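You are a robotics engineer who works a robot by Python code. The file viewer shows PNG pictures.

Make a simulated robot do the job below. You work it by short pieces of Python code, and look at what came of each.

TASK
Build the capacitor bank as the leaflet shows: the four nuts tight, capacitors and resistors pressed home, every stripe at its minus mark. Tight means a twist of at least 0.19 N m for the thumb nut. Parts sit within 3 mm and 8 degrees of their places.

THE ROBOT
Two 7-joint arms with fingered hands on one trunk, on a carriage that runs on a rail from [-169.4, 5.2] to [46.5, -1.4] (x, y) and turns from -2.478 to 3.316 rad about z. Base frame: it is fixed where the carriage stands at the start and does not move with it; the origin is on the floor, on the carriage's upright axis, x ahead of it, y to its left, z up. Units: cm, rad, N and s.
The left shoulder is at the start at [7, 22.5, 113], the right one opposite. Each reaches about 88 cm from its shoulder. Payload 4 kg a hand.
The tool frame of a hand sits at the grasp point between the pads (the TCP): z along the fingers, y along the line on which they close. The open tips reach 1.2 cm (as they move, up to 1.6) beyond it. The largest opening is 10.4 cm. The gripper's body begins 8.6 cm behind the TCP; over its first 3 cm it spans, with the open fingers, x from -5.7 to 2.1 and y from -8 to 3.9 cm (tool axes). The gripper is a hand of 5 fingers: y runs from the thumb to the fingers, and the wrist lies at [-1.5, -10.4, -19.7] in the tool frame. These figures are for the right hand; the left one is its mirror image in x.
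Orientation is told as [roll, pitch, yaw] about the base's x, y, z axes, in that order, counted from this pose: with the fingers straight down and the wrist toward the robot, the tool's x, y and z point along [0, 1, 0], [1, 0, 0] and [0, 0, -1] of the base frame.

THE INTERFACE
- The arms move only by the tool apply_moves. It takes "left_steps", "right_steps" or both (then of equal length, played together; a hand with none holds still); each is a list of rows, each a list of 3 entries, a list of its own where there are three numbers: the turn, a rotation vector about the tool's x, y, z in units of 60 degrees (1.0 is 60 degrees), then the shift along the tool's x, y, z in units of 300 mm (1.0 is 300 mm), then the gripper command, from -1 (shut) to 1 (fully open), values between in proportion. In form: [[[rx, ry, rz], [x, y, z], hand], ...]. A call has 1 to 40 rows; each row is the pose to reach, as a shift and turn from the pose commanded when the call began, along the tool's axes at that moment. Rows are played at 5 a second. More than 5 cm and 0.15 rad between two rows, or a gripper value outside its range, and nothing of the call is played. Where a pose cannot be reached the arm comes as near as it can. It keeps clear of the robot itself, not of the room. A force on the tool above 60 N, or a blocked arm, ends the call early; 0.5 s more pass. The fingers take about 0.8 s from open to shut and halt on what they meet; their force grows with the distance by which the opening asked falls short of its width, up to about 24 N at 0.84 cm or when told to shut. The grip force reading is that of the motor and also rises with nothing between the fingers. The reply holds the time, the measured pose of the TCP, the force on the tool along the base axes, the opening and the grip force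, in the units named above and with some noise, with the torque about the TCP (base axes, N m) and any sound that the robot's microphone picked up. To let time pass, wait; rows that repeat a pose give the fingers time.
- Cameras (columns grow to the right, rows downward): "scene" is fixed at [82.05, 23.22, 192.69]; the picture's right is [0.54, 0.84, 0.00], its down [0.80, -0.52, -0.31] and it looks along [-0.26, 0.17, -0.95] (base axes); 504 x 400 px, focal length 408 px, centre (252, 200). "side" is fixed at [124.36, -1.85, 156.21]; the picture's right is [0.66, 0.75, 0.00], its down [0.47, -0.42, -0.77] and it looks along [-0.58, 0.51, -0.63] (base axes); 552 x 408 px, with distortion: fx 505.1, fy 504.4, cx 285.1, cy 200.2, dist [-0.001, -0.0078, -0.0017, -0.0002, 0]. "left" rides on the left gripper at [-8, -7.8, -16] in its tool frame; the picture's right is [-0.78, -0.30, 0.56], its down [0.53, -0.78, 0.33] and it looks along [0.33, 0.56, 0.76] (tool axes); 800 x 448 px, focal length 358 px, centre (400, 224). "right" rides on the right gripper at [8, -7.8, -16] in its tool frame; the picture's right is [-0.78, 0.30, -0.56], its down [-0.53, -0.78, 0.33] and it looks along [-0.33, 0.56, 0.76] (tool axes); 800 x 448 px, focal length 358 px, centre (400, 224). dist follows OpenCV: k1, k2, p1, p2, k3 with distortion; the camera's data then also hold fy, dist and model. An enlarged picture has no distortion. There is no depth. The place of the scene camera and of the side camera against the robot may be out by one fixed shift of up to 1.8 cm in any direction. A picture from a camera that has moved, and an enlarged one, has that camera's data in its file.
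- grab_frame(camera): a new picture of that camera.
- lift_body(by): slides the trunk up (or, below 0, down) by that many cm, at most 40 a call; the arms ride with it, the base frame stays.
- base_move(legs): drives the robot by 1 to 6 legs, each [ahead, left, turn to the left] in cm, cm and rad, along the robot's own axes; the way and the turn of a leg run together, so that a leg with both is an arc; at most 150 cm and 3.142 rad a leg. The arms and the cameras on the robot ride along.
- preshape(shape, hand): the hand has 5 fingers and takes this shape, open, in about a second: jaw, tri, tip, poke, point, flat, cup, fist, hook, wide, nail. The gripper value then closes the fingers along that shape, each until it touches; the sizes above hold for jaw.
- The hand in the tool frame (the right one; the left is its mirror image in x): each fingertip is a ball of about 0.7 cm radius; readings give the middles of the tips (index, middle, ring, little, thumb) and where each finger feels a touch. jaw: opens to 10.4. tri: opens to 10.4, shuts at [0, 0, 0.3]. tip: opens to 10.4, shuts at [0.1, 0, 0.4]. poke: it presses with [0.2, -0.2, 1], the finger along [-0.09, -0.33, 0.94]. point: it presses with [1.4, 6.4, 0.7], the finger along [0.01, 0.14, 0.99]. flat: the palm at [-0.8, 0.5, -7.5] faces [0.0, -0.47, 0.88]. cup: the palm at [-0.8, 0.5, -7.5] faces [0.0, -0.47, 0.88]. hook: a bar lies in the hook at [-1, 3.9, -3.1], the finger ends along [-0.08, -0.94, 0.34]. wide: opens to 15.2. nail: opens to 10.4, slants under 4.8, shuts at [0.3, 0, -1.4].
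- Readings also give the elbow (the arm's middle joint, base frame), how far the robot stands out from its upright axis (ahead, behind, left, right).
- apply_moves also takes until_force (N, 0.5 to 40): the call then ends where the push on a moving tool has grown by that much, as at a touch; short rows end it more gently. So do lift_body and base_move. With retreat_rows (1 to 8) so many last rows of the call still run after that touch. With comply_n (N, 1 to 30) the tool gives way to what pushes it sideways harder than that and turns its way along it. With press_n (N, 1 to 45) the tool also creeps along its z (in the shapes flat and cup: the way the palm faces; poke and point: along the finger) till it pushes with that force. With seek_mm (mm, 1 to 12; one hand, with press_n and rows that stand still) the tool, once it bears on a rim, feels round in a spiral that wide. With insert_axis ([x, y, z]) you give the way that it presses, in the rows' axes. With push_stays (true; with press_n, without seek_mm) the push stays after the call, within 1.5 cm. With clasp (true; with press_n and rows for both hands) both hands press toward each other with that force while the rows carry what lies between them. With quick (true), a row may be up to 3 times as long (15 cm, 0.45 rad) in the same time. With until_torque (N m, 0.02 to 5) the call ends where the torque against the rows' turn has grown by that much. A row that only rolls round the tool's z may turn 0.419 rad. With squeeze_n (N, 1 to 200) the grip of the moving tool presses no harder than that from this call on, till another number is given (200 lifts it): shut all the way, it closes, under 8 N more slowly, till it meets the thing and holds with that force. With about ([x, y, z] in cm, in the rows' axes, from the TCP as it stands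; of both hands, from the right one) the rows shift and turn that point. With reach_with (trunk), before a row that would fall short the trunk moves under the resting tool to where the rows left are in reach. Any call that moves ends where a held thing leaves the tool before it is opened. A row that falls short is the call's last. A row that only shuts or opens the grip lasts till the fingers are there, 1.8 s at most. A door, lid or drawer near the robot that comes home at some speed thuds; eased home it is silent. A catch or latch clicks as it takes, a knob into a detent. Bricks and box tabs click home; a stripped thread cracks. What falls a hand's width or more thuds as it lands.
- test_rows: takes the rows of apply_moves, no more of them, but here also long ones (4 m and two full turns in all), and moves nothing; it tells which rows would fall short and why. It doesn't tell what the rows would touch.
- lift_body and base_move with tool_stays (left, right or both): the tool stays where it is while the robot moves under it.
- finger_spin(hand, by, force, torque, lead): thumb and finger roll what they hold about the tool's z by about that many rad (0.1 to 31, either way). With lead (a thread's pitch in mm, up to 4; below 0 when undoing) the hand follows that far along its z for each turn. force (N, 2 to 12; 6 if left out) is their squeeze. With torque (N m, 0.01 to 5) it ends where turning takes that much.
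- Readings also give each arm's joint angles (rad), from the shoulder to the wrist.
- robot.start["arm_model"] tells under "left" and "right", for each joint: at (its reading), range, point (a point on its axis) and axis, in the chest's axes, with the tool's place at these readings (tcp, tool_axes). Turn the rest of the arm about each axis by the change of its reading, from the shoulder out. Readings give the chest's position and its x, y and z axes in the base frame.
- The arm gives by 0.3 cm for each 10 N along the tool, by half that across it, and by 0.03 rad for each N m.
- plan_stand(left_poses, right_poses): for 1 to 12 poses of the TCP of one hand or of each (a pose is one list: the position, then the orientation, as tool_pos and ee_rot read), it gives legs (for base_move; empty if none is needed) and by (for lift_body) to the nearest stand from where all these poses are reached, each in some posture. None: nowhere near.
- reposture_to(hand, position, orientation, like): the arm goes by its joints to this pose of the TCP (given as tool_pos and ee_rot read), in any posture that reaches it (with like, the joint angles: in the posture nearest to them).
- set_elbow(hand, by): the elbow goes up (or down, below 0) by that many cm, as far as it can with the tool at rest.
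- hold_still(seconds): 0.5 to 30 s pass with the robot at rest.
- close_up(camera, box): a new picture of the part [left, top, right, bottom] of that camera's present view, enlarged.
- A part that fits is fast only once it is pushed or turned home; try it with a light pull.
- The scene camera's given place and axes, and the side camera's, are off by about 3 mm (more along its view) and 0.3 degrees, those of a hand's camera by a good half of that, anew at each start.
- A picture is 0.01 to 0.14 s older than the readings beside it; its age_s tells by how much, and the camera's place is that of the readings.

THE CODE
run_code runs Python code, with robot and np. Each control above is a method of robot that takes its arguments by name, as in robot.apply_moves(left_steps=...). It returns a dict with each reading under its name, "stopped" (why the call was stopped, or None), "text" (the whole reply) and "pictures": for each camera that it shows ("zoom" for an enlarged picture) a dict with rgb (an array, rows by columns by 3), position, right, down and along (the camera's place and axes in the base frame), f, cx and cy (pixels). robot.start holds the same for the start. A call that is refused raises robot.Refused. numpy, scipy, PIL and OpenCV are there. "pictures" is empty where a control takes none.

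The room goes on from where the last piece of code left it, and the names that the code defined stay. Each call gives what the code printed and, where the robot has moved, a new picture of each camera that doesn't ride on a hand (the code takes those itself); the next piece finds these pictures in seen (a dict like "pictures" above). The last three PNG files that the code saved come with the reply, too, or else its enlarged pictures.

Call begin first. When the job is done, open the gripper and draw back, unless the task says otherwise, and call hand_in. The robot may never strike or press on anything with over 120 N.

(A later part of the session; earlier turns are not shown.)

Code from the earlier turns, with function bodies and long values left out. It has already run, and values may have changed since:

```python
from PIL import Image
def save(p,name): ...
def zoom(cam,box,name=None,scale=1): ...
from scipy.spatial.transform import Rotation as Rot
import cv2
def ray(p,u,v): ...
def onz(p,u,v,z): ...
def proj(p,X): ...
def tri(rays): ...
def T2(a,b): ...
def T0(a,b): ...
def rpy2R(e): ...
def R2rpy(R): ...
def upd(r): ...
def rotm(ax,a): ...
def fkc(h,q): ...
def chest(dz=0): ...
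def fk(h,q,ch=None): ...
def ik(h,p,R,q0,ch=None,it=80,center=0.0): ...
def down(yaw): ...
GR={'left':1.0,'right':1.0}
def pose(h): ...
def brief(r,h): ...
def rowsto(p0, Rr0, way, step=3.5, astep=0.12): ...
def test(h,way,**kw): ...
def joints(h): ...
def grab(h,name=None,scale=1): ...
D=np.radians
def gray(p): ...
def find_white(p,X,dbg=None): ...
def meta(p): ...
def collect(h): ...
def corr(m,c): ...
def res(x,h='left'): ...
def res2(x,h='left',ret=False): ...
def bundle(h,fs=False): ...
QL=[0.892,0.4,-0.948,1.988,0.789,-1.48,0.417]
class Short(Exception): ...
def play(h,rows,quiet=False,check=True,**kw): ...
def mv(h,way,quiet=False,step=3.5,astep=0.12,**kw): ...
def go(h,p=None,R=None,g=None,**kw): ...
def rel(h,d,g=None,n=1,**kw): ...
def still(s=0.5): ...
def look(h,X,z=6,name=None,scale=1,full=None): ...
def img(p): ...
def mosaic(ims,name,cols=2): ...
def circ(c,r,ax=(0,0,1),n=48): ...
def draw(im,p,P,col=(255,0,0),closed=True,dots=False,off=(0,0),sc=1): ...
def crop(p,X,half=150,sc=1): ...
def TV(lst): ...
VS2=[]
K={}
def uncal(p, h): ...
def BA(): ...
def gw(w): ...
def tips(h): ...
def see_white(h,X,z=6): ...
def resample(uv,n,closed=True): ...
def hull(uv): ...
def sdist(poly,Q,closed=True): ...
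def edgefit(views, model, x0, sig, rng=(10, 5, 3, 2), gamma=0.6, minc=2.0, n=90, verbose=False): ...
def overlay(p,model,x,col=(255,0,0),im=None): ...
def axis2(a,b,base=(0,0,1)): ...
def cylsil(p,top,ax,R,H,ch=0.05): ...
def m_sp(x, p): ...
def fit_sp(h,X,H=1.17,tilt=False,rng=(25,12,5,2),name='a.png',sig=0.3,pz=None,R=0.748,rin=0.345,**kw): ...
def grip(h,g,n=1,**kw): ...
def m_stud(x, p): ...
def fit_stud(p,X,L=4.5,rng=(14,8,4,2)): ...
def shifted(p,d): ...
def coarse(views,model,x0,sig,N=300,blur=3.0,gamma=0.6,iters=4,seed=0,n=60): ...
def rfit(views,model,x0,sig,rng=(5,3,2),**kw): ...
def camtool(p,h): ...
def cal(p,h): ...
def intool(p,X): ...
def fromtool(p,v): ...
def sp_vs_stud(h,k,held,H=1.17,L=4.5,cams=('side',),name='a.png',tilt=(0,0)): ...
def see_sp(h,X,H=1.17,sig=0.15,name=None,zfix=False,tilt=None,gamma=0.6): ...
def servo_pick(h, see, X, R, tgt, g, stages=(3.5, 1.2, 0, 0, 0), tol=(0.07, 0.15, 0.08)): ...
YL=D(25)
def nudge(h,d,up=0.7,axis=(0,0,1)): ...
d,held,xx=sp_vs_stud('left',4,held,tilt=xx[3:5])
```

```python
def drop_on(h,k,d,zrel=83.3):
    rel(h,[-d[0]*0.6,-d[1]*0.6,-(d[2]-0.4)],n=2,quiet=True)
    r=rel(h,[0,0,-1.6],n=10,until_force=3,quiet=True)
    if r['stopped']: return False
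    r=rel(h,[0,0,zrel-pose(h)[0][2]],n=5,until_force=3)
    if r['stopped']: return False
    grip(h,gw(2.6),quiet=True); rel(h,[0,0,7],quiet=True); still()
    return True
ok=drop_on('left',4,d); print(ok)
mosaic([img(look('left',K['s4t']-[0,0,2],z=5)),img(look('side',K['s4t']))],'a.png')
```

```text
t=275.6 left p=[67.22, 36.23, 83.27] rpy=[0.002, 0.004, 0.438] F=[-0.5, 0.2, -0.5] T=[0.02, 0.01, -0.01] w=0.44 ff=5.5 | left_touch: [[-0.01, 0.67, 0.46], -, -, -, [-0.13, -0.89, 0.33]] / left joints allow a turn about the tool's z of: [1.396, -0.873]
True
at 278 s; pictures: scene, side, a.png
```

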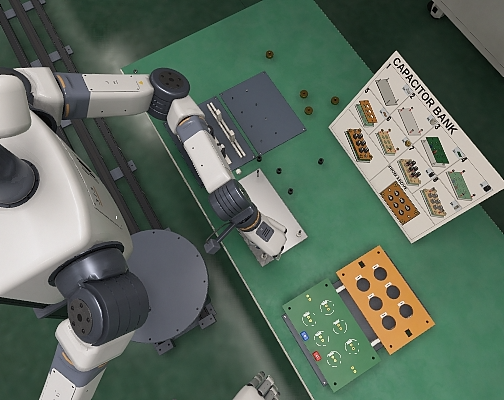

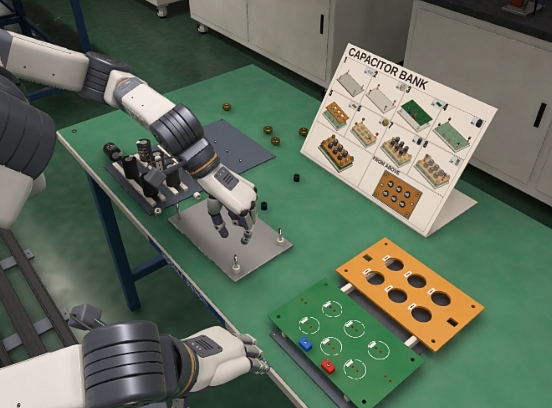

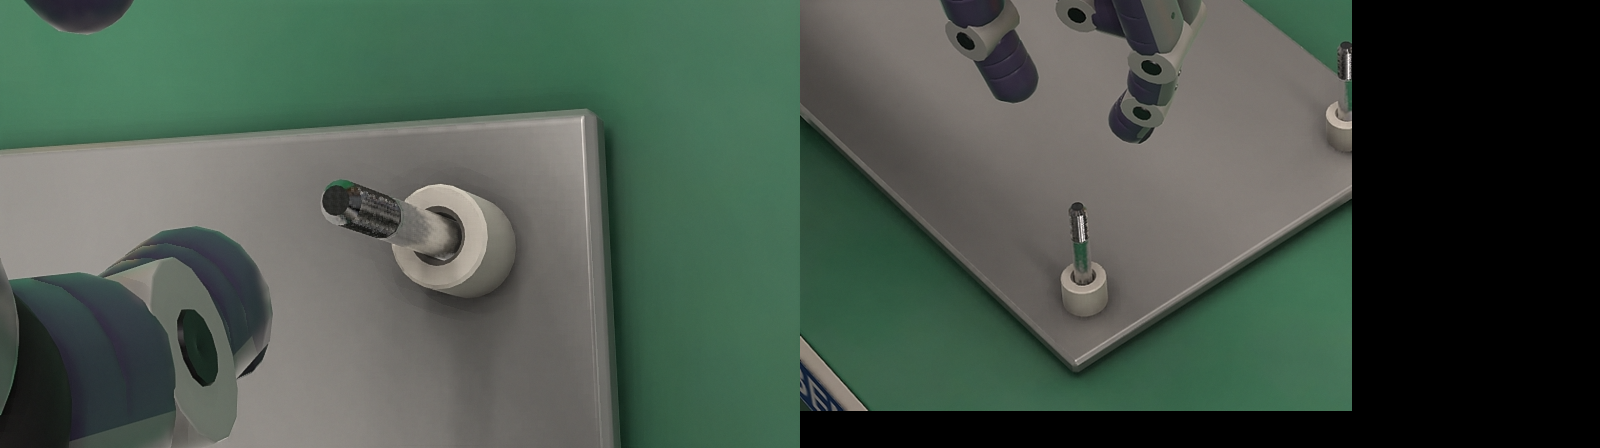

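```python
HC=np.array([62,52,101.])
def box_for(c,X,half):
    p=cal(robot.start['pictures'][c],c); u,v=proj(p,X); s=p['f']/((X-p['position'])@p['along'])*half
    H,W_=p['rgb'].shape[:2]; a=W_/H
    return [u-s*a,v-s,u+s*a,v+s]
BX={c:box_for(c,HC+[0,0,5],12) for c in('side','scene')}
go('left',[40,35,105],down(D(45)),gw(3.0),quiet=True); go('left',[15,35,105],down(D(60)),gw(3.0),quiet=True); still()
BG={c:zoom(c,BX[c]) for c in BX}
def carve_views(h,oris):
    V=[]
    for e in oris:
        try: go(h,HC,rpy2R(D(e)),quiet=True)
        except Short as ex: print('short',e); continue
        still(); tp=pose(h)
        for c in BX: V.append((c,cal(zoom(c,BX[c]),c),tp))
    return V
go('left',[45,45,103],down(D(45)),quiet=True)
CV=carve_views('left',[(0,0,45),(0,0,75),(0,-25,60),(0,-25,10),(0,0,0),(0,0,25)])
mosaic([img(v[1]) for v in CV],'a.png',4); joints('left')
```

```text
Traceback (most recent call last):
  File "code42", line 8, in <module>
    go('left',[40,35,105],down(D(45)),gw(3.0),quiet=True); go('left',[15,35,105],down(D(60)),gw(3.0),quiet=True); still()
                                                           ~~^^^^^^^^^^^^^^^^^^^^^^^^^^^^^^^^^^^^^^^^^^^^^^^^^^^
  File "code21", line 16, in go
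    return mv(h,[(p0 if p is None else np.asarray(p,float),Rr0 if R is None else R,GR[h] if g is None else g)],**kw)
  File "code21", line 13, in mv
    return play(h,rowsto(p0,Rr0,way,step,astep),quiet,**kw)
  File "code21", line 7, in play
    if 'every row is in reach' not in t: raise Short(t)
                                         ^^^^^^^^^^^^^^
Short: left hand would fall short: row 1, 2, 3, 4, 5, 6, 7, 8 (row 1: joint 4 at its end (1 is at the shoulder); short by 0.8 cm and 0.017 rad; another posture of the arm reaches the last pose; with reach_with the robot looks for a place from which the rows are in reach)
left fingertips at the last pose, as now bent (base frame): [[16.3, 36.8, 104.4], [14.2, 35.0, 109.6], [12.6, 35.6, 110.3], [11.5, 36.1, 111.0], [14.0, 32.9, 104.5]]
at 281 s; pictures: scene, side
```

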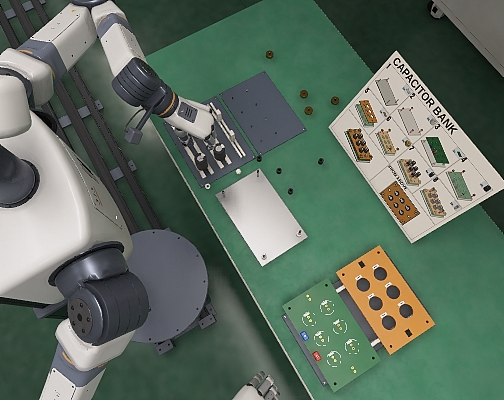

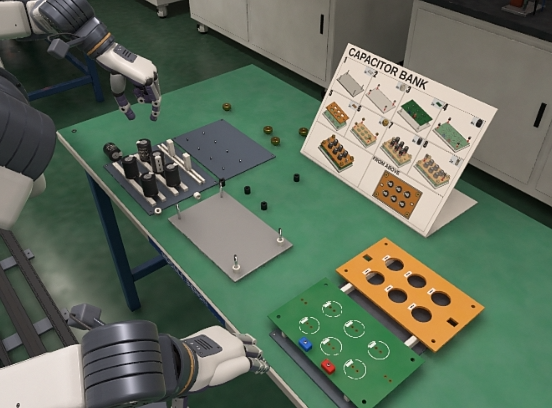

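```python
still()
BG={c:zoom(c,BX[c]) for c in BX}
def carve_views(h,oris):
    V=[]
    for e in oris:
        try: go(h,HC,rpy2R(D(e)),quiet=True)
        except Short as ex: print('short',e); continue
        still(); tp=pose(h)
        for c in BX: V.append((c,cal(zoom(c,BX[c]),c),tp))
    return V
go('left',[48,45,103],down(D(45)),quiet=True)
CV=carve_views('left',[(0,0,45),(0,0,70),(-20,0,50),(-25,-10,20),(0,0,0),(25,0,20),(0,0,30)])
mosaic([img(v[1]) for v in CV],'a.png',4); joints('left')
```

```text
left q [ 1.262  0.045 -1.309  1.435  1.044 -1.136  0.295] margin [1.71 0.45 1.26 1.08 1.82 0.87 2.71] elbow [22.0, 38.38, 115.32] chest z 125.17
at 296 s; pictures: scene, side
```

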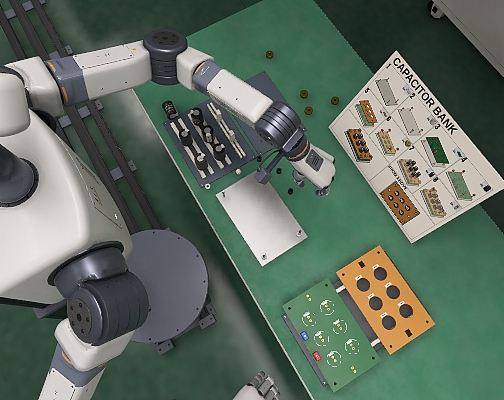

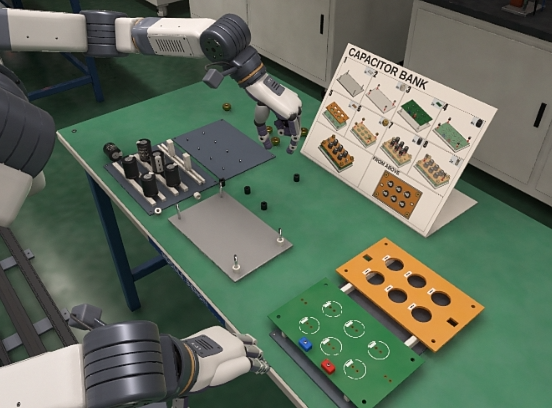

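```python
print(len(CV))
def fgmask(p,b):
    a=cv2.GaussianBlur(img(p),(0,0),1).astype(float); bb=cv2.GaussianBlur(img(b),(0,0),1).astype(float)
    green=(a[...,1]>a[...,0]*1.3)&(a[...,1]>a[...,2]*1.1)&(a[...,1]>55)
    g=np.median(a/(bb+1)); same=np.abs(a-g*bb).max(2)<10
    m=~(green|same); m=cv2.morphologyEx(m.astype(np.uint8),cv2.MORPH_CLOSE,np.ones((7,7),np.uint8)); return m
def carve(CV,bounds=((-11,8),(-16,8),(-22,2)),vs=0.3,miss=1):
    ax=[np.arange(a,b,vs) for a,b in bounds]; G=np.stack(np.meshgrid(*ax,indexing='ij'),-1).reshape(-1,3); bad=np.zeros(len(G),int)
    for c,p,(p0,Rr) in CV:
        m=fgmask(p,BG[c]); uv=proj(p,p0+G@Rr.T).astype(int); ins=(uv[:,0]>=0)&(uv[:,1]>=0)&(uv[:,0]<m.shape[1])&(uv[:,1]<m.shape[0])
        bad[ins]+=m[uv[ins,1],uv[ins,0]]==0
    return G[bad<=miss]
HV=carve(CV)
def slices(HV,name,zs):
    ims=[]
    for z in zs:
        im=np.full((400,340,3),255,np.uint8); s=16
        for k in range(-15,10):
            c=(0,0,0) if k==0 else (150,150,150) if k%5==0 else (225,225,225)
            cv2.line(im,(180+k*s,0),(180+k*s,400),c); cv2.line(im,(0,140-k*s),(340,140-k*s),c)
        for v in HV[np.abs(HV[:,2]-z)<0.2]: cv2.circle(im,(int(180+v[0]*s),int(140-v[1]*s)),2,(200,0,0),-1)
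        cv2.putText(im,'z=%g'%z,(5,20),0,0.6,(0,0,255),2); ims.append(im)
    mosaic(ims,name,5)
slices(HV,'b.png',[0.5,-1,-2,-3,-4,-5,-6,-7,-8,-9,-10,-12,-14,-16,-18])
mosaic([img(v[1]) for v in CV[:14:2]]+[np.repeat(fgmask(CV[0][1],BG['side'])[...,None]*255,3,2)],'a.png',4)
```

```text
14
at 296 s; pictures: b.png
```

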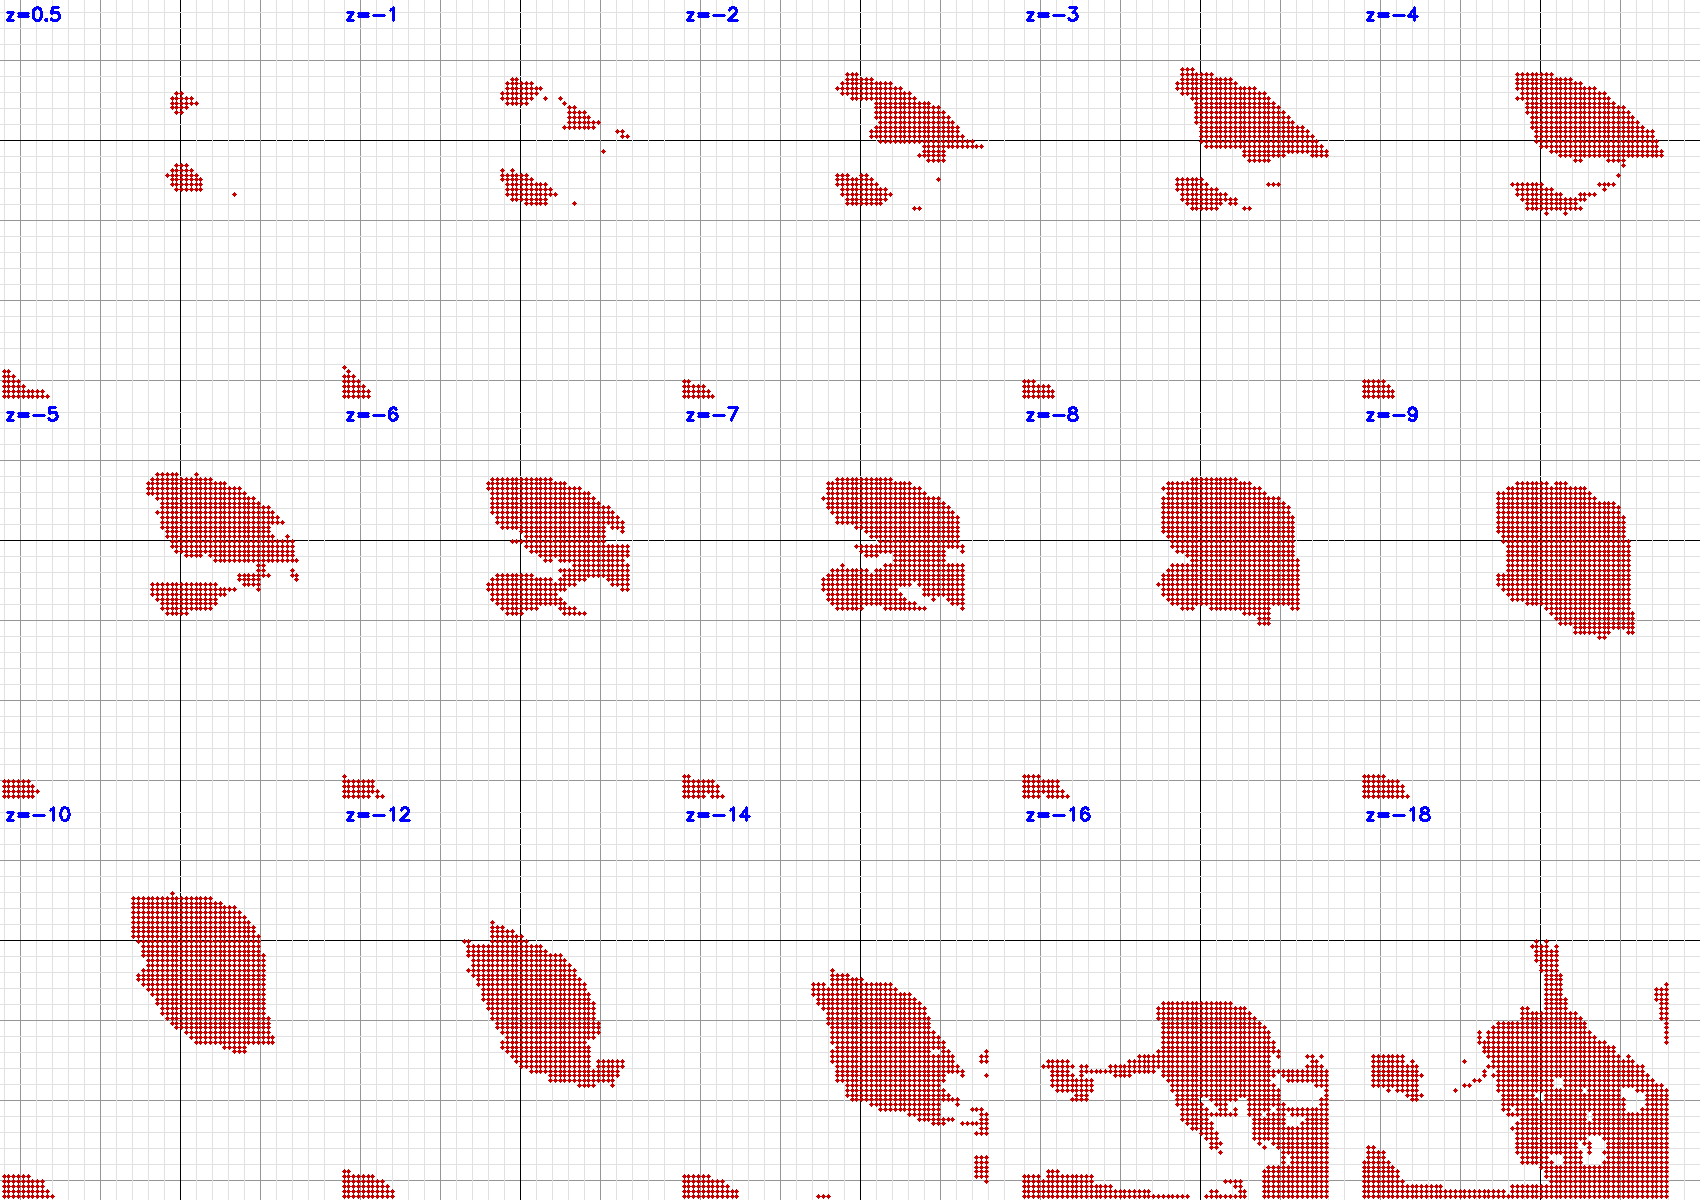

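```python
m=(HV[:,2]>-14.5)&(HV[:,1]>-11)&(HV[:,0]>-4)&(HV[:,0]<5.9)
m&=~((HV[:,0]>1.3)&(HV[:,2]>-2.5))&~((HV[:,0]>2.3)&(HV[:,2]>-3.2))&~((HV[:,0]>3.6)&(HV[:,2]>-4.2))
m&=~((HV[:,1]<-1.8)&(HV[:,0]>1.5)&(HV[:,2]>-5.5))
HT=HV[m]
g_=np.stack(np.meshgrid(np.arange(-11,-5,0.7),np.arange(-11,-5.5,0.7),np.arange(-20,-14.5,0.7),indexing='ij'),-1).reshape(-1,3)
sph=np.random.RandomState(0).randn(600,3); sph/=np.linalg.norm(sph,axis=1)[:,None]
HT=np.vstack([HT,g_,np.array([1.5,-10.4,-19.7])+6.5*sph])
zs=cal(zoom('side',[95,120,215,220]),'side'); zc=cal(zoom('scene',[155,90,255,195]),'scene')
def T3(a,b): return TV([(zs,a[0]/2,a[1]/2),(zc,b[0]/2,b[1]/2)])
for k,(a,b) in {'cA':((491,461),(469,521)),'cB':((336,319),(349,335)),'cC':((679,382),(609,445)),'cD':((564,279),(521,305)),'cE':((457,182),(436,173)),'cL':((229,291),(259,198)),
  'r1':((807,285),(707,328)),'r2':((673,173),(604,168)),'rackA':((509,781),(476,746)),'rackB':((126,377),(183,253)),'rackC':((1078,511),(895,515)),
  'rail1':((543,688),(499,666)),'rail2':((625,648),(560,630)),'rail3':((729,601),(636,590)),'rail4':((805,565),(692,559)),'rail5':((921,511),(782,512)),'rail6':((952,497),(807,500)),'rail1b':((218,350),(251,252)),'rail2b':((300,316),(309,220))}.items():
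    K[k],e=T3(a,b); print(k,K[k],e)
```

```text
cA [34.679 35.65  86.505] [0.03 0.03]
cB [25.624 35.703 86.576] [0.03 0.03]
cC [34.804 41.639 86.447] [0.03 0.03]
cD [27.967 41.869 86.408] [0.02 0.02]
cE [21.385 42.002 86.558] [0. 0.]
cL [16.141 36.197 82.461] [0.04 0.04]
r1 [32.414 47.419 85.969] [0.01 0.01]
r2 [24.315 47.73  85.863] [0. 0.]
rackA [40.166 31.897 80.387] [0.02 0.02]
rackB [15.488 32.612 80.509] [0.06 0.06]
rackC [40.883 50.618 80.721] [0.06 0.06]
rail1 [38.131 34.254 81.16 ] [0.01 0.01]
rail2 [38.086 36.962 81.125] [0.02 0.02]
rail3 [38.272 40.292 81.188] [0.01 0.01]
rail4 [38.371 42.799 81.262] [0.01 0.01]
rail5 [38.606 46.74  81.388] [0.03 0.03]
rail6 [38.708 47.804 81.435] [0.05 0.05]
rail1b [17.6   34.862 81.604] [0.02 0.02]
rail2b [17.66  37.568 81.671] [0.04 0.04]
at 296 s; pictures: 493_zoom.png, 494_zoom.png
```

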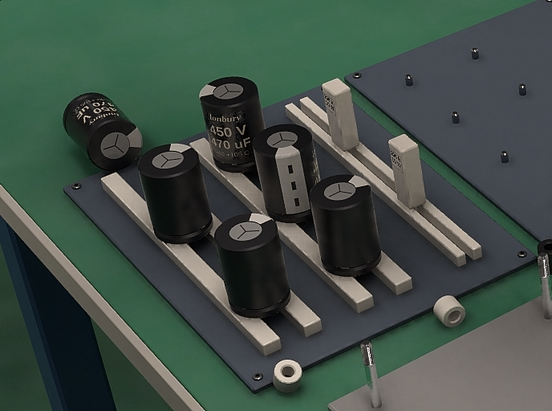

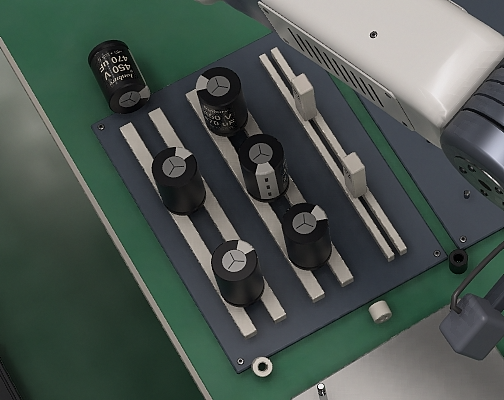

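```python
TZ=80.1
OB={}
for k in 'ABCDE': OB['c'+k]=('cyl',K['c'+k][:2],1.8,86.6)
for k in('r1','r2'): OB[k]=('cyl',K[k][:2],1.0,86.0)
for i in range(1,5): OB['s%d'%i]=('cyl',K['s%dt'%i][:2],0.3,85.3); OB['b%d'%i]=('cyl',K['b%d'%i][:2],0.75,81.65)
OB['rails']=('box',(17.4,33.5),(38.8,48.2),81.5); OB['rack']=('box',(15.4,31.9),(40.6,51),80.45); OB['plate']=('box',(44.2,34.1),(69,49.7),80.8); OB['table']=('box',(-20,29.5),(200,110),TZ)
def sd_ob(o,P):
    if o[0]=='cyl': a=np.linalg.norm(P[:,:2]-o[1],axis=1)-o[2]
    else:
        q=np.maximum(np.array(o[1])-P[:,:2],P[:,:2]-np.array(o[2])); a=np.linalg.norm(np.maximum(q,0),axis=1)+np.minimum(q.max(1),0)
    b=P[:,2]-o[3]
    return np.hypot(np.maximum(a,0),np.maximum(b,0))+np.minimum(np.maximum(a,b),0)
def clear(p,R,Hm,skip=(),n=3):
    P=p+Hm@R.T; o=[]
    for k,ob in OB.items():
        if k in skip: continue
        d=sd_ob(ob,P); j=d.argmin(); o.append((round(float(d[j]),2),k,Hm[j].round(1).tolist()))
    return sorted(o)[:n]
def lean(yaw,ty=0,tx=0): return down(D(yaw))@Rot.from_euler('y',D(ty)).as_matrix()@Rot.from_euler('x',D(tx)).as_matrix()
def reach(h,p,R,dz=0,q0=None):
    q,e,m,P=ik(h,np.array(p,float),R,q0 if q0 is not None else QL,chest(dz),it=50,center=0.3); return (round(float(m),2) if e<0.3 else None),q.round(2)
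def m_ly(x,p):
    ax=np.array([np.cos(x[3]),np.sin(x[3]),0]); return [cylsil(p,x[:3]+ax*0.585,ax,0.748,1.17)]
for v in VS2:
    x4,q=rfit([v['w4']],m_ly,np.r_[K['w4'],0],[0.15,0.15,1e-4,0.3],N=100); print(x4,np.degrees(x4[3]),q)
C3=K['w3']-0.585*axis2(0.46,-0.02); C4=K['w4'].copy()
print('w3',C3)
for yaw in(30,45,60,75,90):
    for ty in(0,15,25):
        R=lean(yaw,ty); p=C3+[0,0,0.2]-R@[0,0,0.4]; print(yaw,ty,R[:,2].round(2),clear(p,R,HT,('table','rack'),2),reach('left',p,R)[0])
```

```text
[42.027 43.568 80.835 -0.111] -6.358781917864114 [0.78 0.14]
[41.776 43.744 80.835 -0.118] -6.774555950502829 [0.77 0.2 ]
w3 [40.88  33.626 80.939]
30 0 [ 0.  0. -1.] [(0.11, 'rails', [1.0, -2.2, 0.2]), (0.71, 'plate', [-0.2, 2.9, 0.8])] 0.37
30 15 [-0.13  0.22 -0.97] [(-0.02, 'rails', [1.0, -2.2, 1.1]), (0.67, 'plate', [-0.5, 2.9, 0.2])] 0.31
30 25 [-0.21  0.37 -0.91] [(-0.07, 'rails', [1.0, -2.2, 1.1]), (0.57, 'plate', [-0.8, 2.9, -0.1])] 0.3
45 0 [ 0.  0. -1.] [(-0.31, 'cA', [5.2, -1.6, -4.3]), (0.72, 'rails', [1.0, -2.2, 0.2])] 0.33
45 15 [-0.18  0.18 -0.97] [(0.62, 'rails', [1.0, -2.2, 1.1]), (0.75, 'cA', [5.2, -1.6, -4.3])] 0.31
45 25 [-0.3   0.3  -0.91] [(0.58, 'rails', [1.0, -2.2, 1.1]), (0.73, 'plate', [-0.8, 3.5, -0.4])] 0.33
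60 0 [ 0.  0. -1.] [(-0.76, 'cA', [5.5, -1.0, -4.3]), (1.28, 'rails', [0.7, -1.9, 0.2])] 0.31
60 15 [-0.22  0.13 -0.97] [(0.62, 'cA', [5.8, -1.0, -4.3]), (0.74, 's1', [-1.4, 4.1, -4.3])] 0.34
60 25 [-0.37  0.21 -0.91] [(0.34, 's1', [-1.4, 4.1, -4.6]), (0.97, 'plate', [-0.8, 3.5, -0.4])] 0.39
75 0 [ 0.  0. -1.] [(-0.76, 'cA', [5.5, 0.2, -4.3]), (1.71, 'rails', [1.0, 2.3, 0.5])] 0.32
75 15 [-0.25  0.07 -0.97] [(0.67, 'cA', [5.8, 0.5, -4.3]), (1.11, 's1', [-2.0, 3.5, -5.2])] 0.39
75 25 [-0.41  0.11 -0.91] [(0.11, 's1', [-2.0, 3.5, -5.2]), (1.51, 'plate', [-1.1, 2.6, -0.7])] 0.42
90 0 [ 0.  0. -1.] [(-0.76, 'cA', [5.2, 2.0, -4.3]), (1.08, 'rails', [1.0, 2.3, 0.5])] 0.35
90 15 [-0.26  0.   -0.97] [(0.59, 'cA', [5.8, 1.4, -4.3]), (1.01, 'rails', [1.0, 2.3, 0.8])] 0.37
90 25 [-0.42  0.   -0.91] [(0.88, 's1', [-2.0, 2.9, -5.5]), (1.0, 'rails', [1.0, 2.3, 0.8])] 0.32
at 296 s; pictures: none, as the robot has not moved
```

```python
R=lean(88,21); p=C3+[0,0,0.2]-R@[0,0,0.4]
for s_ in (0,1,2,3,4,6): print(s_,clear(p+[0,0,s_],R,HT,('table','rack'),2),clear(p-R[:,2]*s_,R,HT,('table','rack'),2))
print('w4')
for ty in(0,5,10,15,20,25,30):
    R=lean(83.5,ty); p=C4+[0,0,0.1]-R@[0,0,0.4]; print(ty,clear(p,R,HT,('table','rack'),3),reach('left',p,R)[0])
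print('release')
for yaw in (20,45,70):
  for ty in(-30,-35,-40,-45):
    R=lean(yaw,ty); p=np.array([56,59,81.1])-R@[0,0,0.4]; print(yaw,ty,clear(p,R,HT,(),2),reach('left',p,R))
```

```text
0 [(1.08, 'rails', [1.0, 2.3, 0.8]), (1.13, 's1', [-2.0, 2.9, -5.2])] [(1.08, 'rails', [1.0, 2.3, 0.8]), (1.13, 's1', [-2.0, 2.9, -5.2])]
1 [(1.25, 'rails', [1.0, 2.3, 0.8]), (1.59, 's1', [-2.0, 2.9, -4.9])] [(1.3, 's1', [-2.0, 2.9, -4.9]), (1.55, 'rails', [1.0, 2.3, 0.8])]
2 [(1.76, 'rails', [0.7, 2.3, 1.1]), (2.31, 's1', [-1.7, 2.6, -4.3])] [(1.75, 's1', [-1.7, 2.6, -4.3]), (2.26, 'rails', [0.7, 2.3, 1.1])]
3 [(2.56, 'rails', [0.7, 2.3, 1.1]), (2.83, 's1', [-1.4, 3.2, -2.5])] [(1.79, 's1', [-1.4, 3.2, -2.2]), (3.1, 'rails', [0.7, 2.3, 1.1])]
4 [(3.21, 's1', [-1.4, 3.2, -1.9]), (3.41, 'cA', [1.0, 2.3, 0.8])] [(1.9, 's1', [-1.4, 3.2, -1.9]), (3.82, 'plate', [-0.5, 2.3, 0.8])]
6 [(3.45, 'cA', [1.0, 2.3, 0.8]), (4.28, 's1', [-1.1, 2.6, -0.7])] [(2.36, 's1', [-0.8, 2.6, 0.2]), (5.34, 'plate', [-0.2, 2.3, 1.1])]
w4
0 [(0.01, 'cC', [5.8, -1.3, -5.2]), (1.25, 'plate', [-0.8, 2.6, 0.2]), (1.71, 'rails', [1.0, -3.7, -0.4])] 0.57
5 [(0.31, 'cC', [5.8, -1.3, -4.6]), (1.22, 'plate', [-0.8, 2.6, 0.2]), (1.5, 's2', [-1.7, 3.8, -4.3])] 0.49
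10 [(0.73, 'cC', [5.8, -1.3, -4.6]), (1.12, 's2', [-1.7, 3.8, -4.6]), (1.2, 'plate', [-0.8, 2.6, 0.2])] 0.41
15 [(0.76, 's2', [-1.7, 3.8, -4.6]), (1.13, 'plate', [-1.1, 2.6, -0.7]), (1.29, 'cC', [5.8, -1.0, -4.3])] 0.35
20 [(0.45, 's2', [-1.7, 3.8, -4.9]), (0.99, 'plate', [-1.1, 2.6, -0.7]), (1.55, 'rails', [1.0, -2.5, 1.4])] 0.3
25 [(0.14, 's2', [-1.4, 4.1, -4.9]), (0.86, 'plate', [-1.1, 2.6, -0.7]), (1.5, 'rails', [1.0, -2.5, 1.4])] 0.28
30 [(0.05, 's2', [-1.1, 4.1, -5.2]), (0.74, 'plate', [-1.1, 2.6, -0.7]), (1.47, 'rails', [1.0, -2.5, 1.4])] 0.27
release
20 -30 [(-0.37, 'table', [1.0, -2.5, 1.4]), (0.62, 'b3', [5.8, -1.0, -4.3])] (None, array([ 1.02, -0.19, -0.89,  0.33,  1.51, -1.21, -0.86]))
20 -35 [(-0.39, 'table', [1.0, -2.5, 1.4]), (-0.03, 'b3', [5.8, -1.0, -4.3])] (None, array([ 1.01, -0.18, -0.87,  0.33,  1.54, -1.26, -0.84]))
20 -40 [(-0.45, 'b3', [5.8, -1.3, -4.6]), (-0.41, 'table', [1.0, -2.5, 1.4])] (None, array([ 1.  , -0.17, -0.85,  0.33,  1.56, -1.31, -0.82]))
20 -45 [(-0.65, 'b3', [5.8, -1.3, -4.9]), (-0.41, 'table', [1.0, -2.5, 1.4])] (None, array([ 0.98, -0.16, -0.83,  0.33,  1.59, -1.36, -0.79]))
45 -30 [(-0.37, 'table', [1.0, -2.5, 1.4]), (0.63, 'b3', [5.8, 1.4, -4.3])] (0.38, array([ 0.91, -0.02, -0.98,  0.7 ,  1.43, -0.88, -0.33]))
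45 -35 [(-0.39, 'table', [1.0, -2.5, 1.4]), (0.11, 'b3', [5.8, 1.4, -4.3])] (0.34, array([ 0.91, -0.06, -0.91,  0.58,  1.51, -0.93, -0.43]))
45 -40 [(-0.41, 'table', [1.0, -2.5, 1.4]), (-0.17, 'b3', [5.5, 1.7, -4.6])] (0.28, array([ 0.94, -0.12, -0.8 ,  0.4 ,  1.56, -0.99, -0.56]))
45 -45 [(-0.44, 'b3', [5.5, 2.0, -5.2]), (-0.41, 'table', [1.0, -2.5, 1.4])] (None, array([ 0.99, -0.19, -0.64,  0.2 ,  1.55, -1.06, -0.69]))
70 -30 [(-0.37, 'table', [1.0, -2.5, 1.4]), (1.92, 'b3', [3.4, 3.2, -3.4])] (0.51, array([ 0.77,  0.11, -1.05,  1.1 ,  0.84, -0.7 ,  0.57]))
70 -35 [(-0.39, 'table', [1.0, -2.5, 1.4]), (1.67, 'b3', [3.4, 3.2, -3.4])] (0.52, array([ 0.76,  0.12, -1.02,  1.07,  0.97, -0.66,  0.48]))
70 -40 [(-0.41, 'table', [1.0, -2.5, 1.4]), (1.5, 'b3', [3.4, 3.2, -3.7])] (0.52, array([ 0.74,  0.12, -0.98,  1.04,  1.12, -0.62,  0.35]))
70 -45 [(-0.41, 'table', [1.0, -2.5, 1.4]), (1.37, 'b3', [3.7, 3.2, -4.6])] (0.51, array([ 0.72,  0.11, -0.93,  0.99,  1.27, -0.61,  0.21]))
at 296 s; pictures: none, as the robot has not moved
```

```python
HT=HT[~((HT[:,2]>0.7)&(np.abs(HT[:,0])>0.6))&(HT[:,2]<1.2)]
R=lean(88,21); p=C3+[0,0,0.2]-R@[0,0,0.4]
go('left',[48,42,98],down(D(60)),gw(3.0),quiet=True)
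go('left',p+[0,0,9],R,quiet=True); go('left',p+[0,0,4],R); joints('left')
xx,pz=servo_pick('left',lambda X:see_sp('left',X,name='a.png',tilt=(0.46,-0.02)),K['w3'],R,[-0.04,-0.05,0.05],gw(3.0))
brief(still(),'left'); look('side',K['w3']+[0,0,2],name='b.png',scale=1.5)
```

```text
t=299.8 left p=[40.87, 33.82, 85.49] rpy=[0.365, -0.001, 1.535] F=[0.2, 0.1, -0.2] T=[-0.01, 0.01, -0.01] w=2.91 ff=0.1 | left joints allow a turn about the tool's z of: [4.712, -1.047]
left q [ 1.225  0.133 -2.03   2.087  0.576 -1.932  1.916] margin [1.74 0.53 0.54 0.43 2.29 0.08 1.09] elbow [18.49, 37.09, 112.43] chest z 125.02
 stage 0 X [41.147 33.569 81.416  0.482 -0.017] [0.96 0.12] err [0.205 0.017 3.67 ]
 stage 1 X [41.304 33.445 81.311  0.487 -0.023] [0.91 0.21] err [-0.091 -0.019  1.083]
 stage 2 X [41.176 33.575 81.4    0.483 -0.022] [0.87 0.26] err [ 0.007 -0.069  0.022]
t=303.9 left p=[41.08, 33.79, 81.47] rpy=[0.368, -0.001, 1.534] F=[-0.2, -0.1, 0.1] T=[0.01, 0.04, -0.06] w=2.91 ff=0.1
at 304 s; pictures: scene, side, a.png, b.png
```

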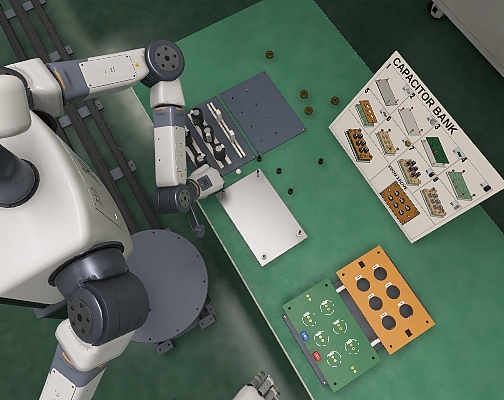

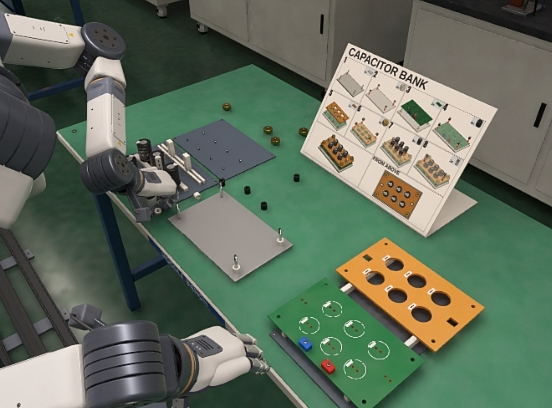

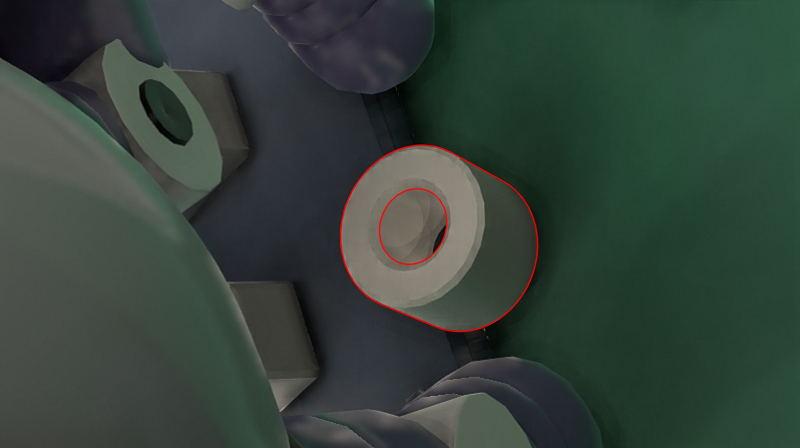

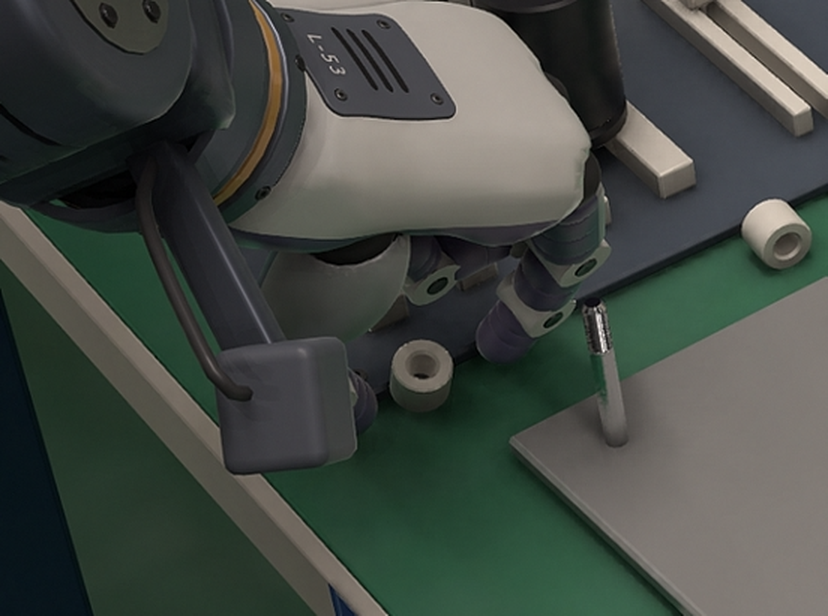

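```python
r=grip('left',-1,squeeze_n=5)
rel('left',[0,0,2.4],n=3,quiet=True); rel('left',[0,0,7],quiet=False)
R=lean(40,-4)
print(clear(np.r_[K['s1t'][:2],83.3],R,HT))
go('left',[*K['s1t'][:2],90.5],R,quiet=True); rel('left',[0,0,-1.8]); still(); joints('left')
d,held,xx=sp_vs_stud('left',1,np.array([0,-0.05,0.1]))
```

```text
t=305.4 left p=[41.09, 33.78, 81.47] rpy=[0.368, -0.001, 1.534] F=[-0.1, -0.1, -0.5] T=[0.03, 0.02, 0.03] w=1.01 ff=4.8 | left_touch: [[-0.11, 0.51, 0.41], -, -, -, [0.01, -0.97, 0.36]] / left joints allow a turn about the tool's z of: [1.571, -1.047]
t=307.4 left p=[41.18, 33.64, 90.85] rpy=[0.363, -0.005, 1.534] F=[-0.2, -1.0, -0.1] T=[0.0, -0.02, -0.01] w=1.00 ff=4.8 | left_touch: [[-0.13, 0.44, 0.37], -, -, -, [-0.02, -0.86, 0.27]] / left joints allow a turn about the tool's z of: [4.887, -0.873]
[(0.49, 's1', [0.1, 0.2, -2.5]), (1.37, 'plate', [0.4, -2.2, 1.1]), (2.07, 'table', [0.4, -2.8, 1.1])]
t=310.0 left p=[46.11, 36.12, 88.69] rpy=[-0.07, 0.005, 0.703] F=[-0.2, -0.2, -0.1] T=[0.03, -0.03, -0.04] w=1.02 ff=5.4 | left_touch: [[-0.09, 0.45, 0.33], -, -, -, [-0.04, -0.94, 0.35]] / left joints allow a turn about the tool's z of: [0.698, -2.094]
left q [ 1.473  0.487 -2.063  2.178  0.527 -0.836  1.302] margin [1.49 0.89 0.5  0.34 2.34 1.17 1.7 ] elbow [7.1, 36.31, 120.77] chest z 124.86
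stud [46.135 36.097 85.308] [0.62 0.55]
stud [46.138 36.065 85.308] [0.68 0.4 ]
spacer [46.139 36.006 88.579  0.024 -0.001] [0.68 0.34] bottom-stud [-0.074 -0.036  2.101] held [-0.065 -0.196  0.187]
at 311 s; pictures: scene, side, a.png
```

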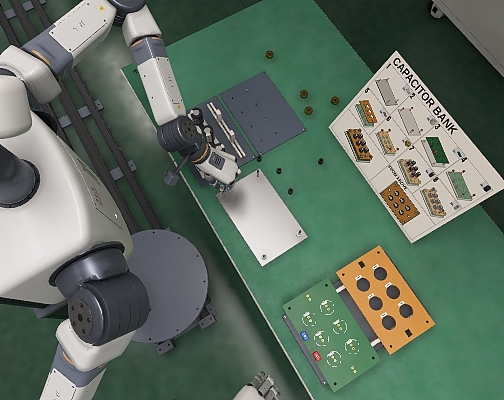

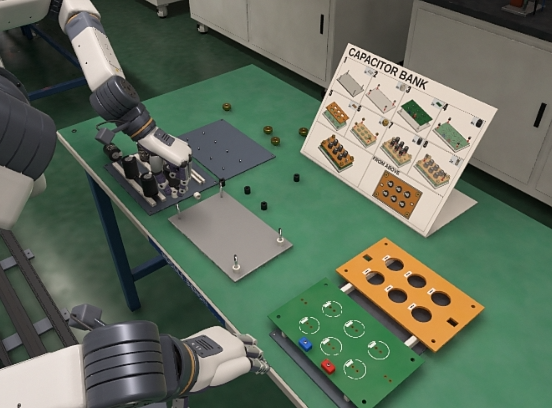

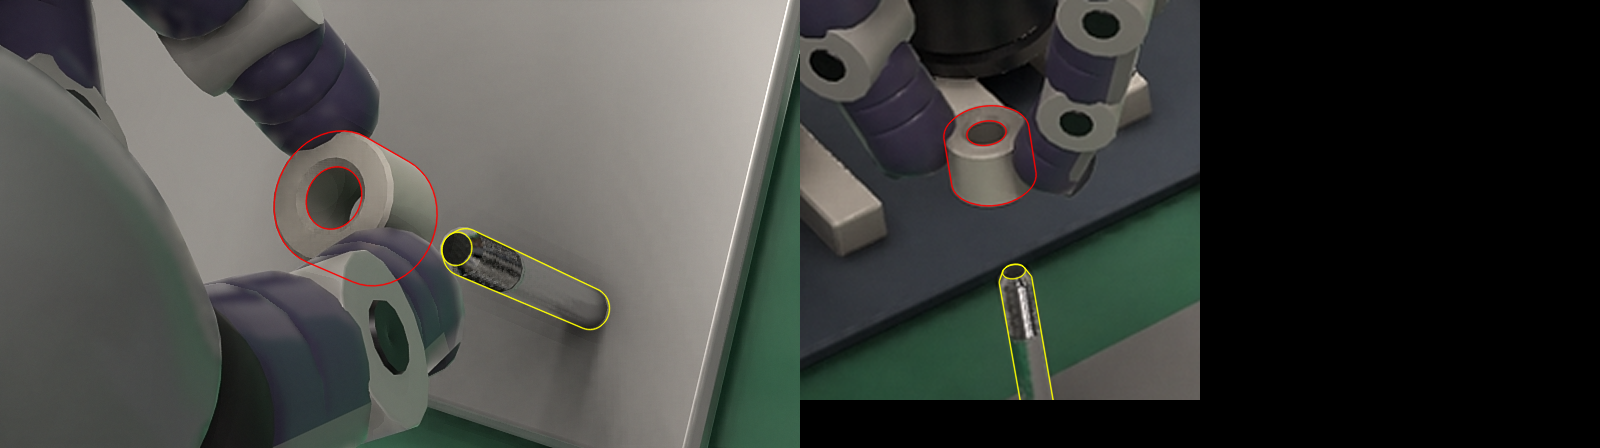

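```python
ok=drop_on('left',1,d,83.4); print(ok)
mosaic([img(look('left',K['s1t']-[0,0,2],z=5)),img(look('side',K['s1t']))],'a.png')
```

```text
t=315.2 left p=[46.2, 36.05, 83.43] rpy=[-0.07, 0.004, 0.701] F=[0.5, -0.1, 0.0] T=[-0.03, 0.0, 0.02] w=1.01 ff=4.8 | left_touch: [[-0.06, 0.51, 0.32], -, -, -, [0.03, -0.88, 0.2]] / left joints allow a turn about the tool's z of: [0.873, -2.094]
True
at 318 s; pictures: scene, side, a.png
```

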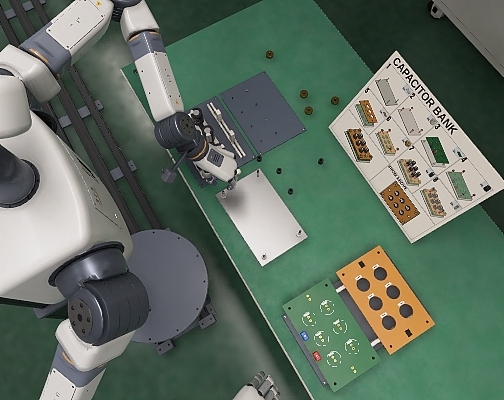

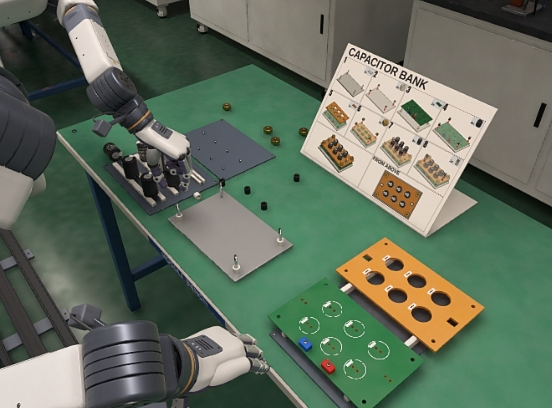

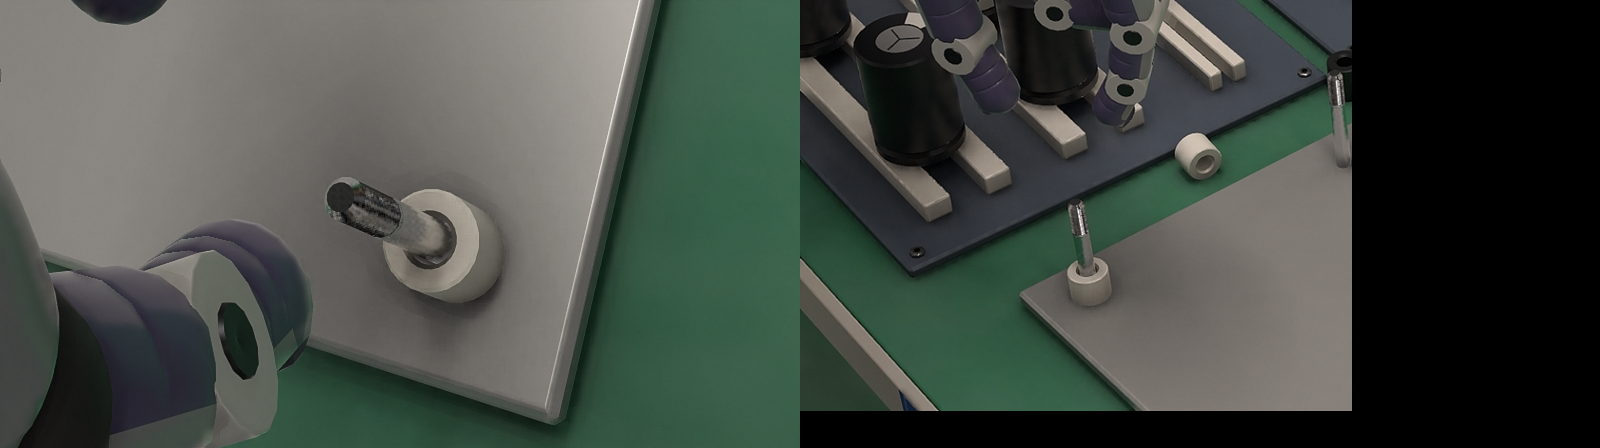

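```python
def see_ly(X):
    pz=look('left',X,z=6); xx,q=rfit([pz],m_ly,np.r_[X,-0.115],[0.15,0.15,0.08,0.05],N=100)
    Image.fromarray(overlay(pz,m_ly,xx)).save('a.png'); return xx,q,pz
R=lean(83.5,12); p=C4-R@[0,0,0.5]
for s_ in (0,1,2,4): print(s_,clear(p+[0,0,s_],R,HT,('table','rack'),2))
go('left',p+[0,0,10],R,gw(3.0),quiet=True); go('left',p+[0,0,4],R); joints('left')
xx,pz=servo_pick('left',see_ly,C4,R,[-0.04,-0.08,0.5],gw(3.0),tol=(0.1,0.12,0.07))
brief(still(),'left'); look('side',C4+[0,0,2],name='b.png',scale=1.5)
```

```text
0 [(0.95, 's2', [-1.7, 3.8, -4.6]), (0.97, 'cC', [5.8, -1.3, -4.6])]
1 [(1.31, 's2', [-1.4, 4.1, -3.7]), (1.52, 'cC', [5.8, -1.0, -4.3])]
2 [(1.7, 's2', [-1.4, 4.1, -3.4]), (2.3, 'plate', [-0.5, 2.3, 0.8])]
4 [(2.45, 's2', [-1.1, 3.5, -1.3]), (3.63, 'rails', [0.4, -2.8, 1.1])]
t=320.5 left p=[42.06, 43.35, 85.16] rpy=[0.213, 0.003, 1.457] F=[0.3, -0.1, -0.1] T=[0.01, 0.01, 0.0] w=2.61 ff=0.0 | left joints allow a turn about the tool's z of: [1.222, -1.571]
left q [ 1.377  0.257 -2.037  1.951  0.572 -1.503  1.78 ] margin [1.59 0.66 0.53 0.56 2.29 0.5  1.22] elbow [14.59, 38.15, 117.93] chest z 124.99
 stage 0 X [41.868 43.534 80.938 -0.12 ] [0.91 0.36] err [-0.041 -0.106  3.524]
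 stage 1 X [42.056 43.545 80.773 -0.127] [0.78 0.23] err [-0.012 -0.016  1.13 ]
 stage 2 X [41.918 43.597 80.904 -0.121] [0.89 0.45] err [0.003 0.009 0.061]
t=324.4 left p=[41.9, 43.74, 81.41] rpy=[0.211, 0.003, 1.457] F=[0.4, 0.4, 0.3] T=[0.01, 0.05, -0.01] w=2.61 ff=0.0
at 324 s; pictures: scene, side, a.png, b.png
```

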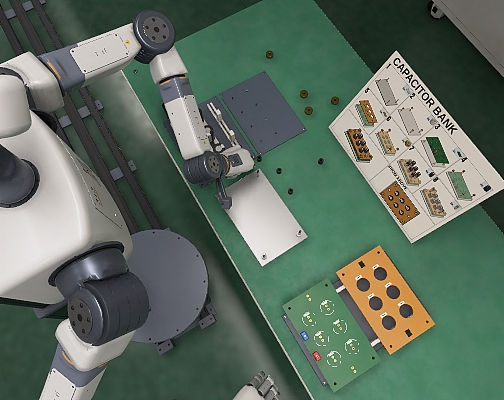

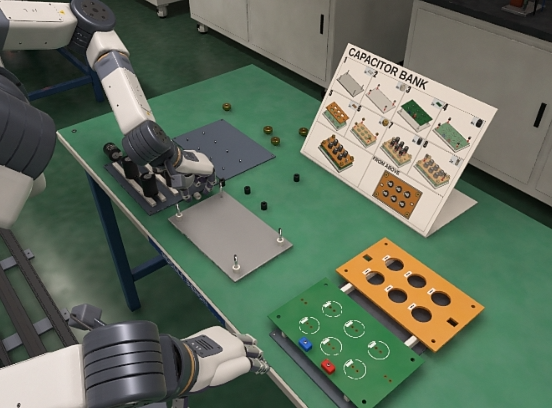

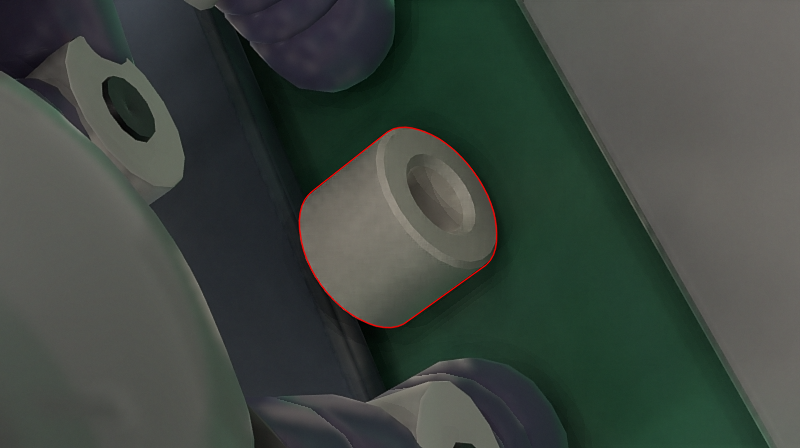

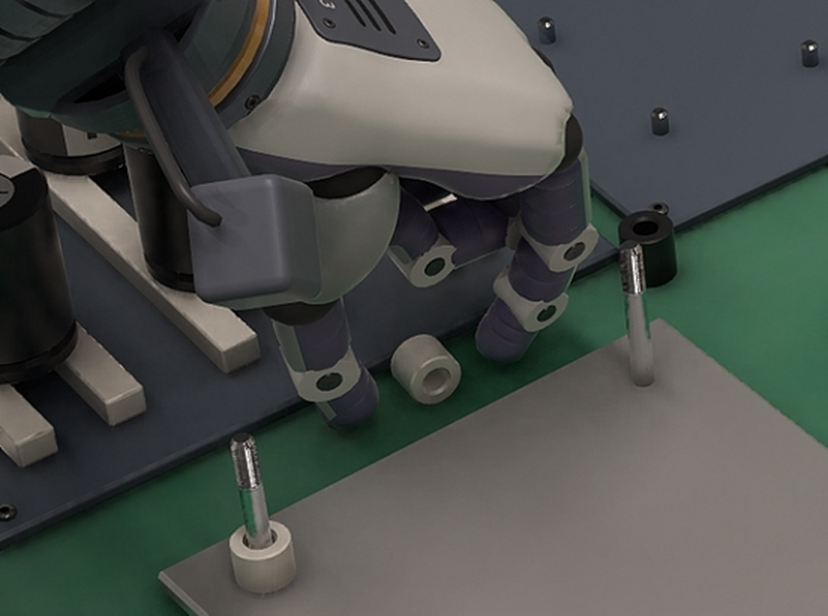

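```python
rel('left',[0,0,-0.07],quiet=True)
r=grip('left',-1,squeeze_n=5)
rel('left',[0,0,2.4],n=3,quiet=True); rel('left',[0,0,7],quiet=False); still()
pz=look('left',pose('left')[0],z=6); save(pz,'a.png'); look('side',pose('left')[0],name='b.png',scale=1.5)
```

```text
t=325.7 left p=[41.91, 43.78, 81.37] rpy=[0.211, 0.003, 1.457] F=[-0.9, 0.5, 1.8] T=[0.02, -0.04, -0.01] w=1.05 ff=5.0 | left_touch: [[-0.12, 0.87, 0.61], -, -, -, [0.04, -0.62, 0.59]] / left joints allow a turn about the tool's z of: [1.222, -1.571]
t=327.6 left p=[41.86, 43.65, 90.45] rpy=[0.211, 0.001, 1.457] F=[-0.4, -0.2, -0.9] T=[0.06, -0.02, -0.01] w=0.62 ff=4.5 | left_touch: [[-0.14, 0.64, 0.63], -, -, -, [0.02, -0.7, 0.54]] / left joints allow a turn about the tool's z of: [1.222, -1.396]
at 328 s; pictures: scene, side, a.png, b.png
```

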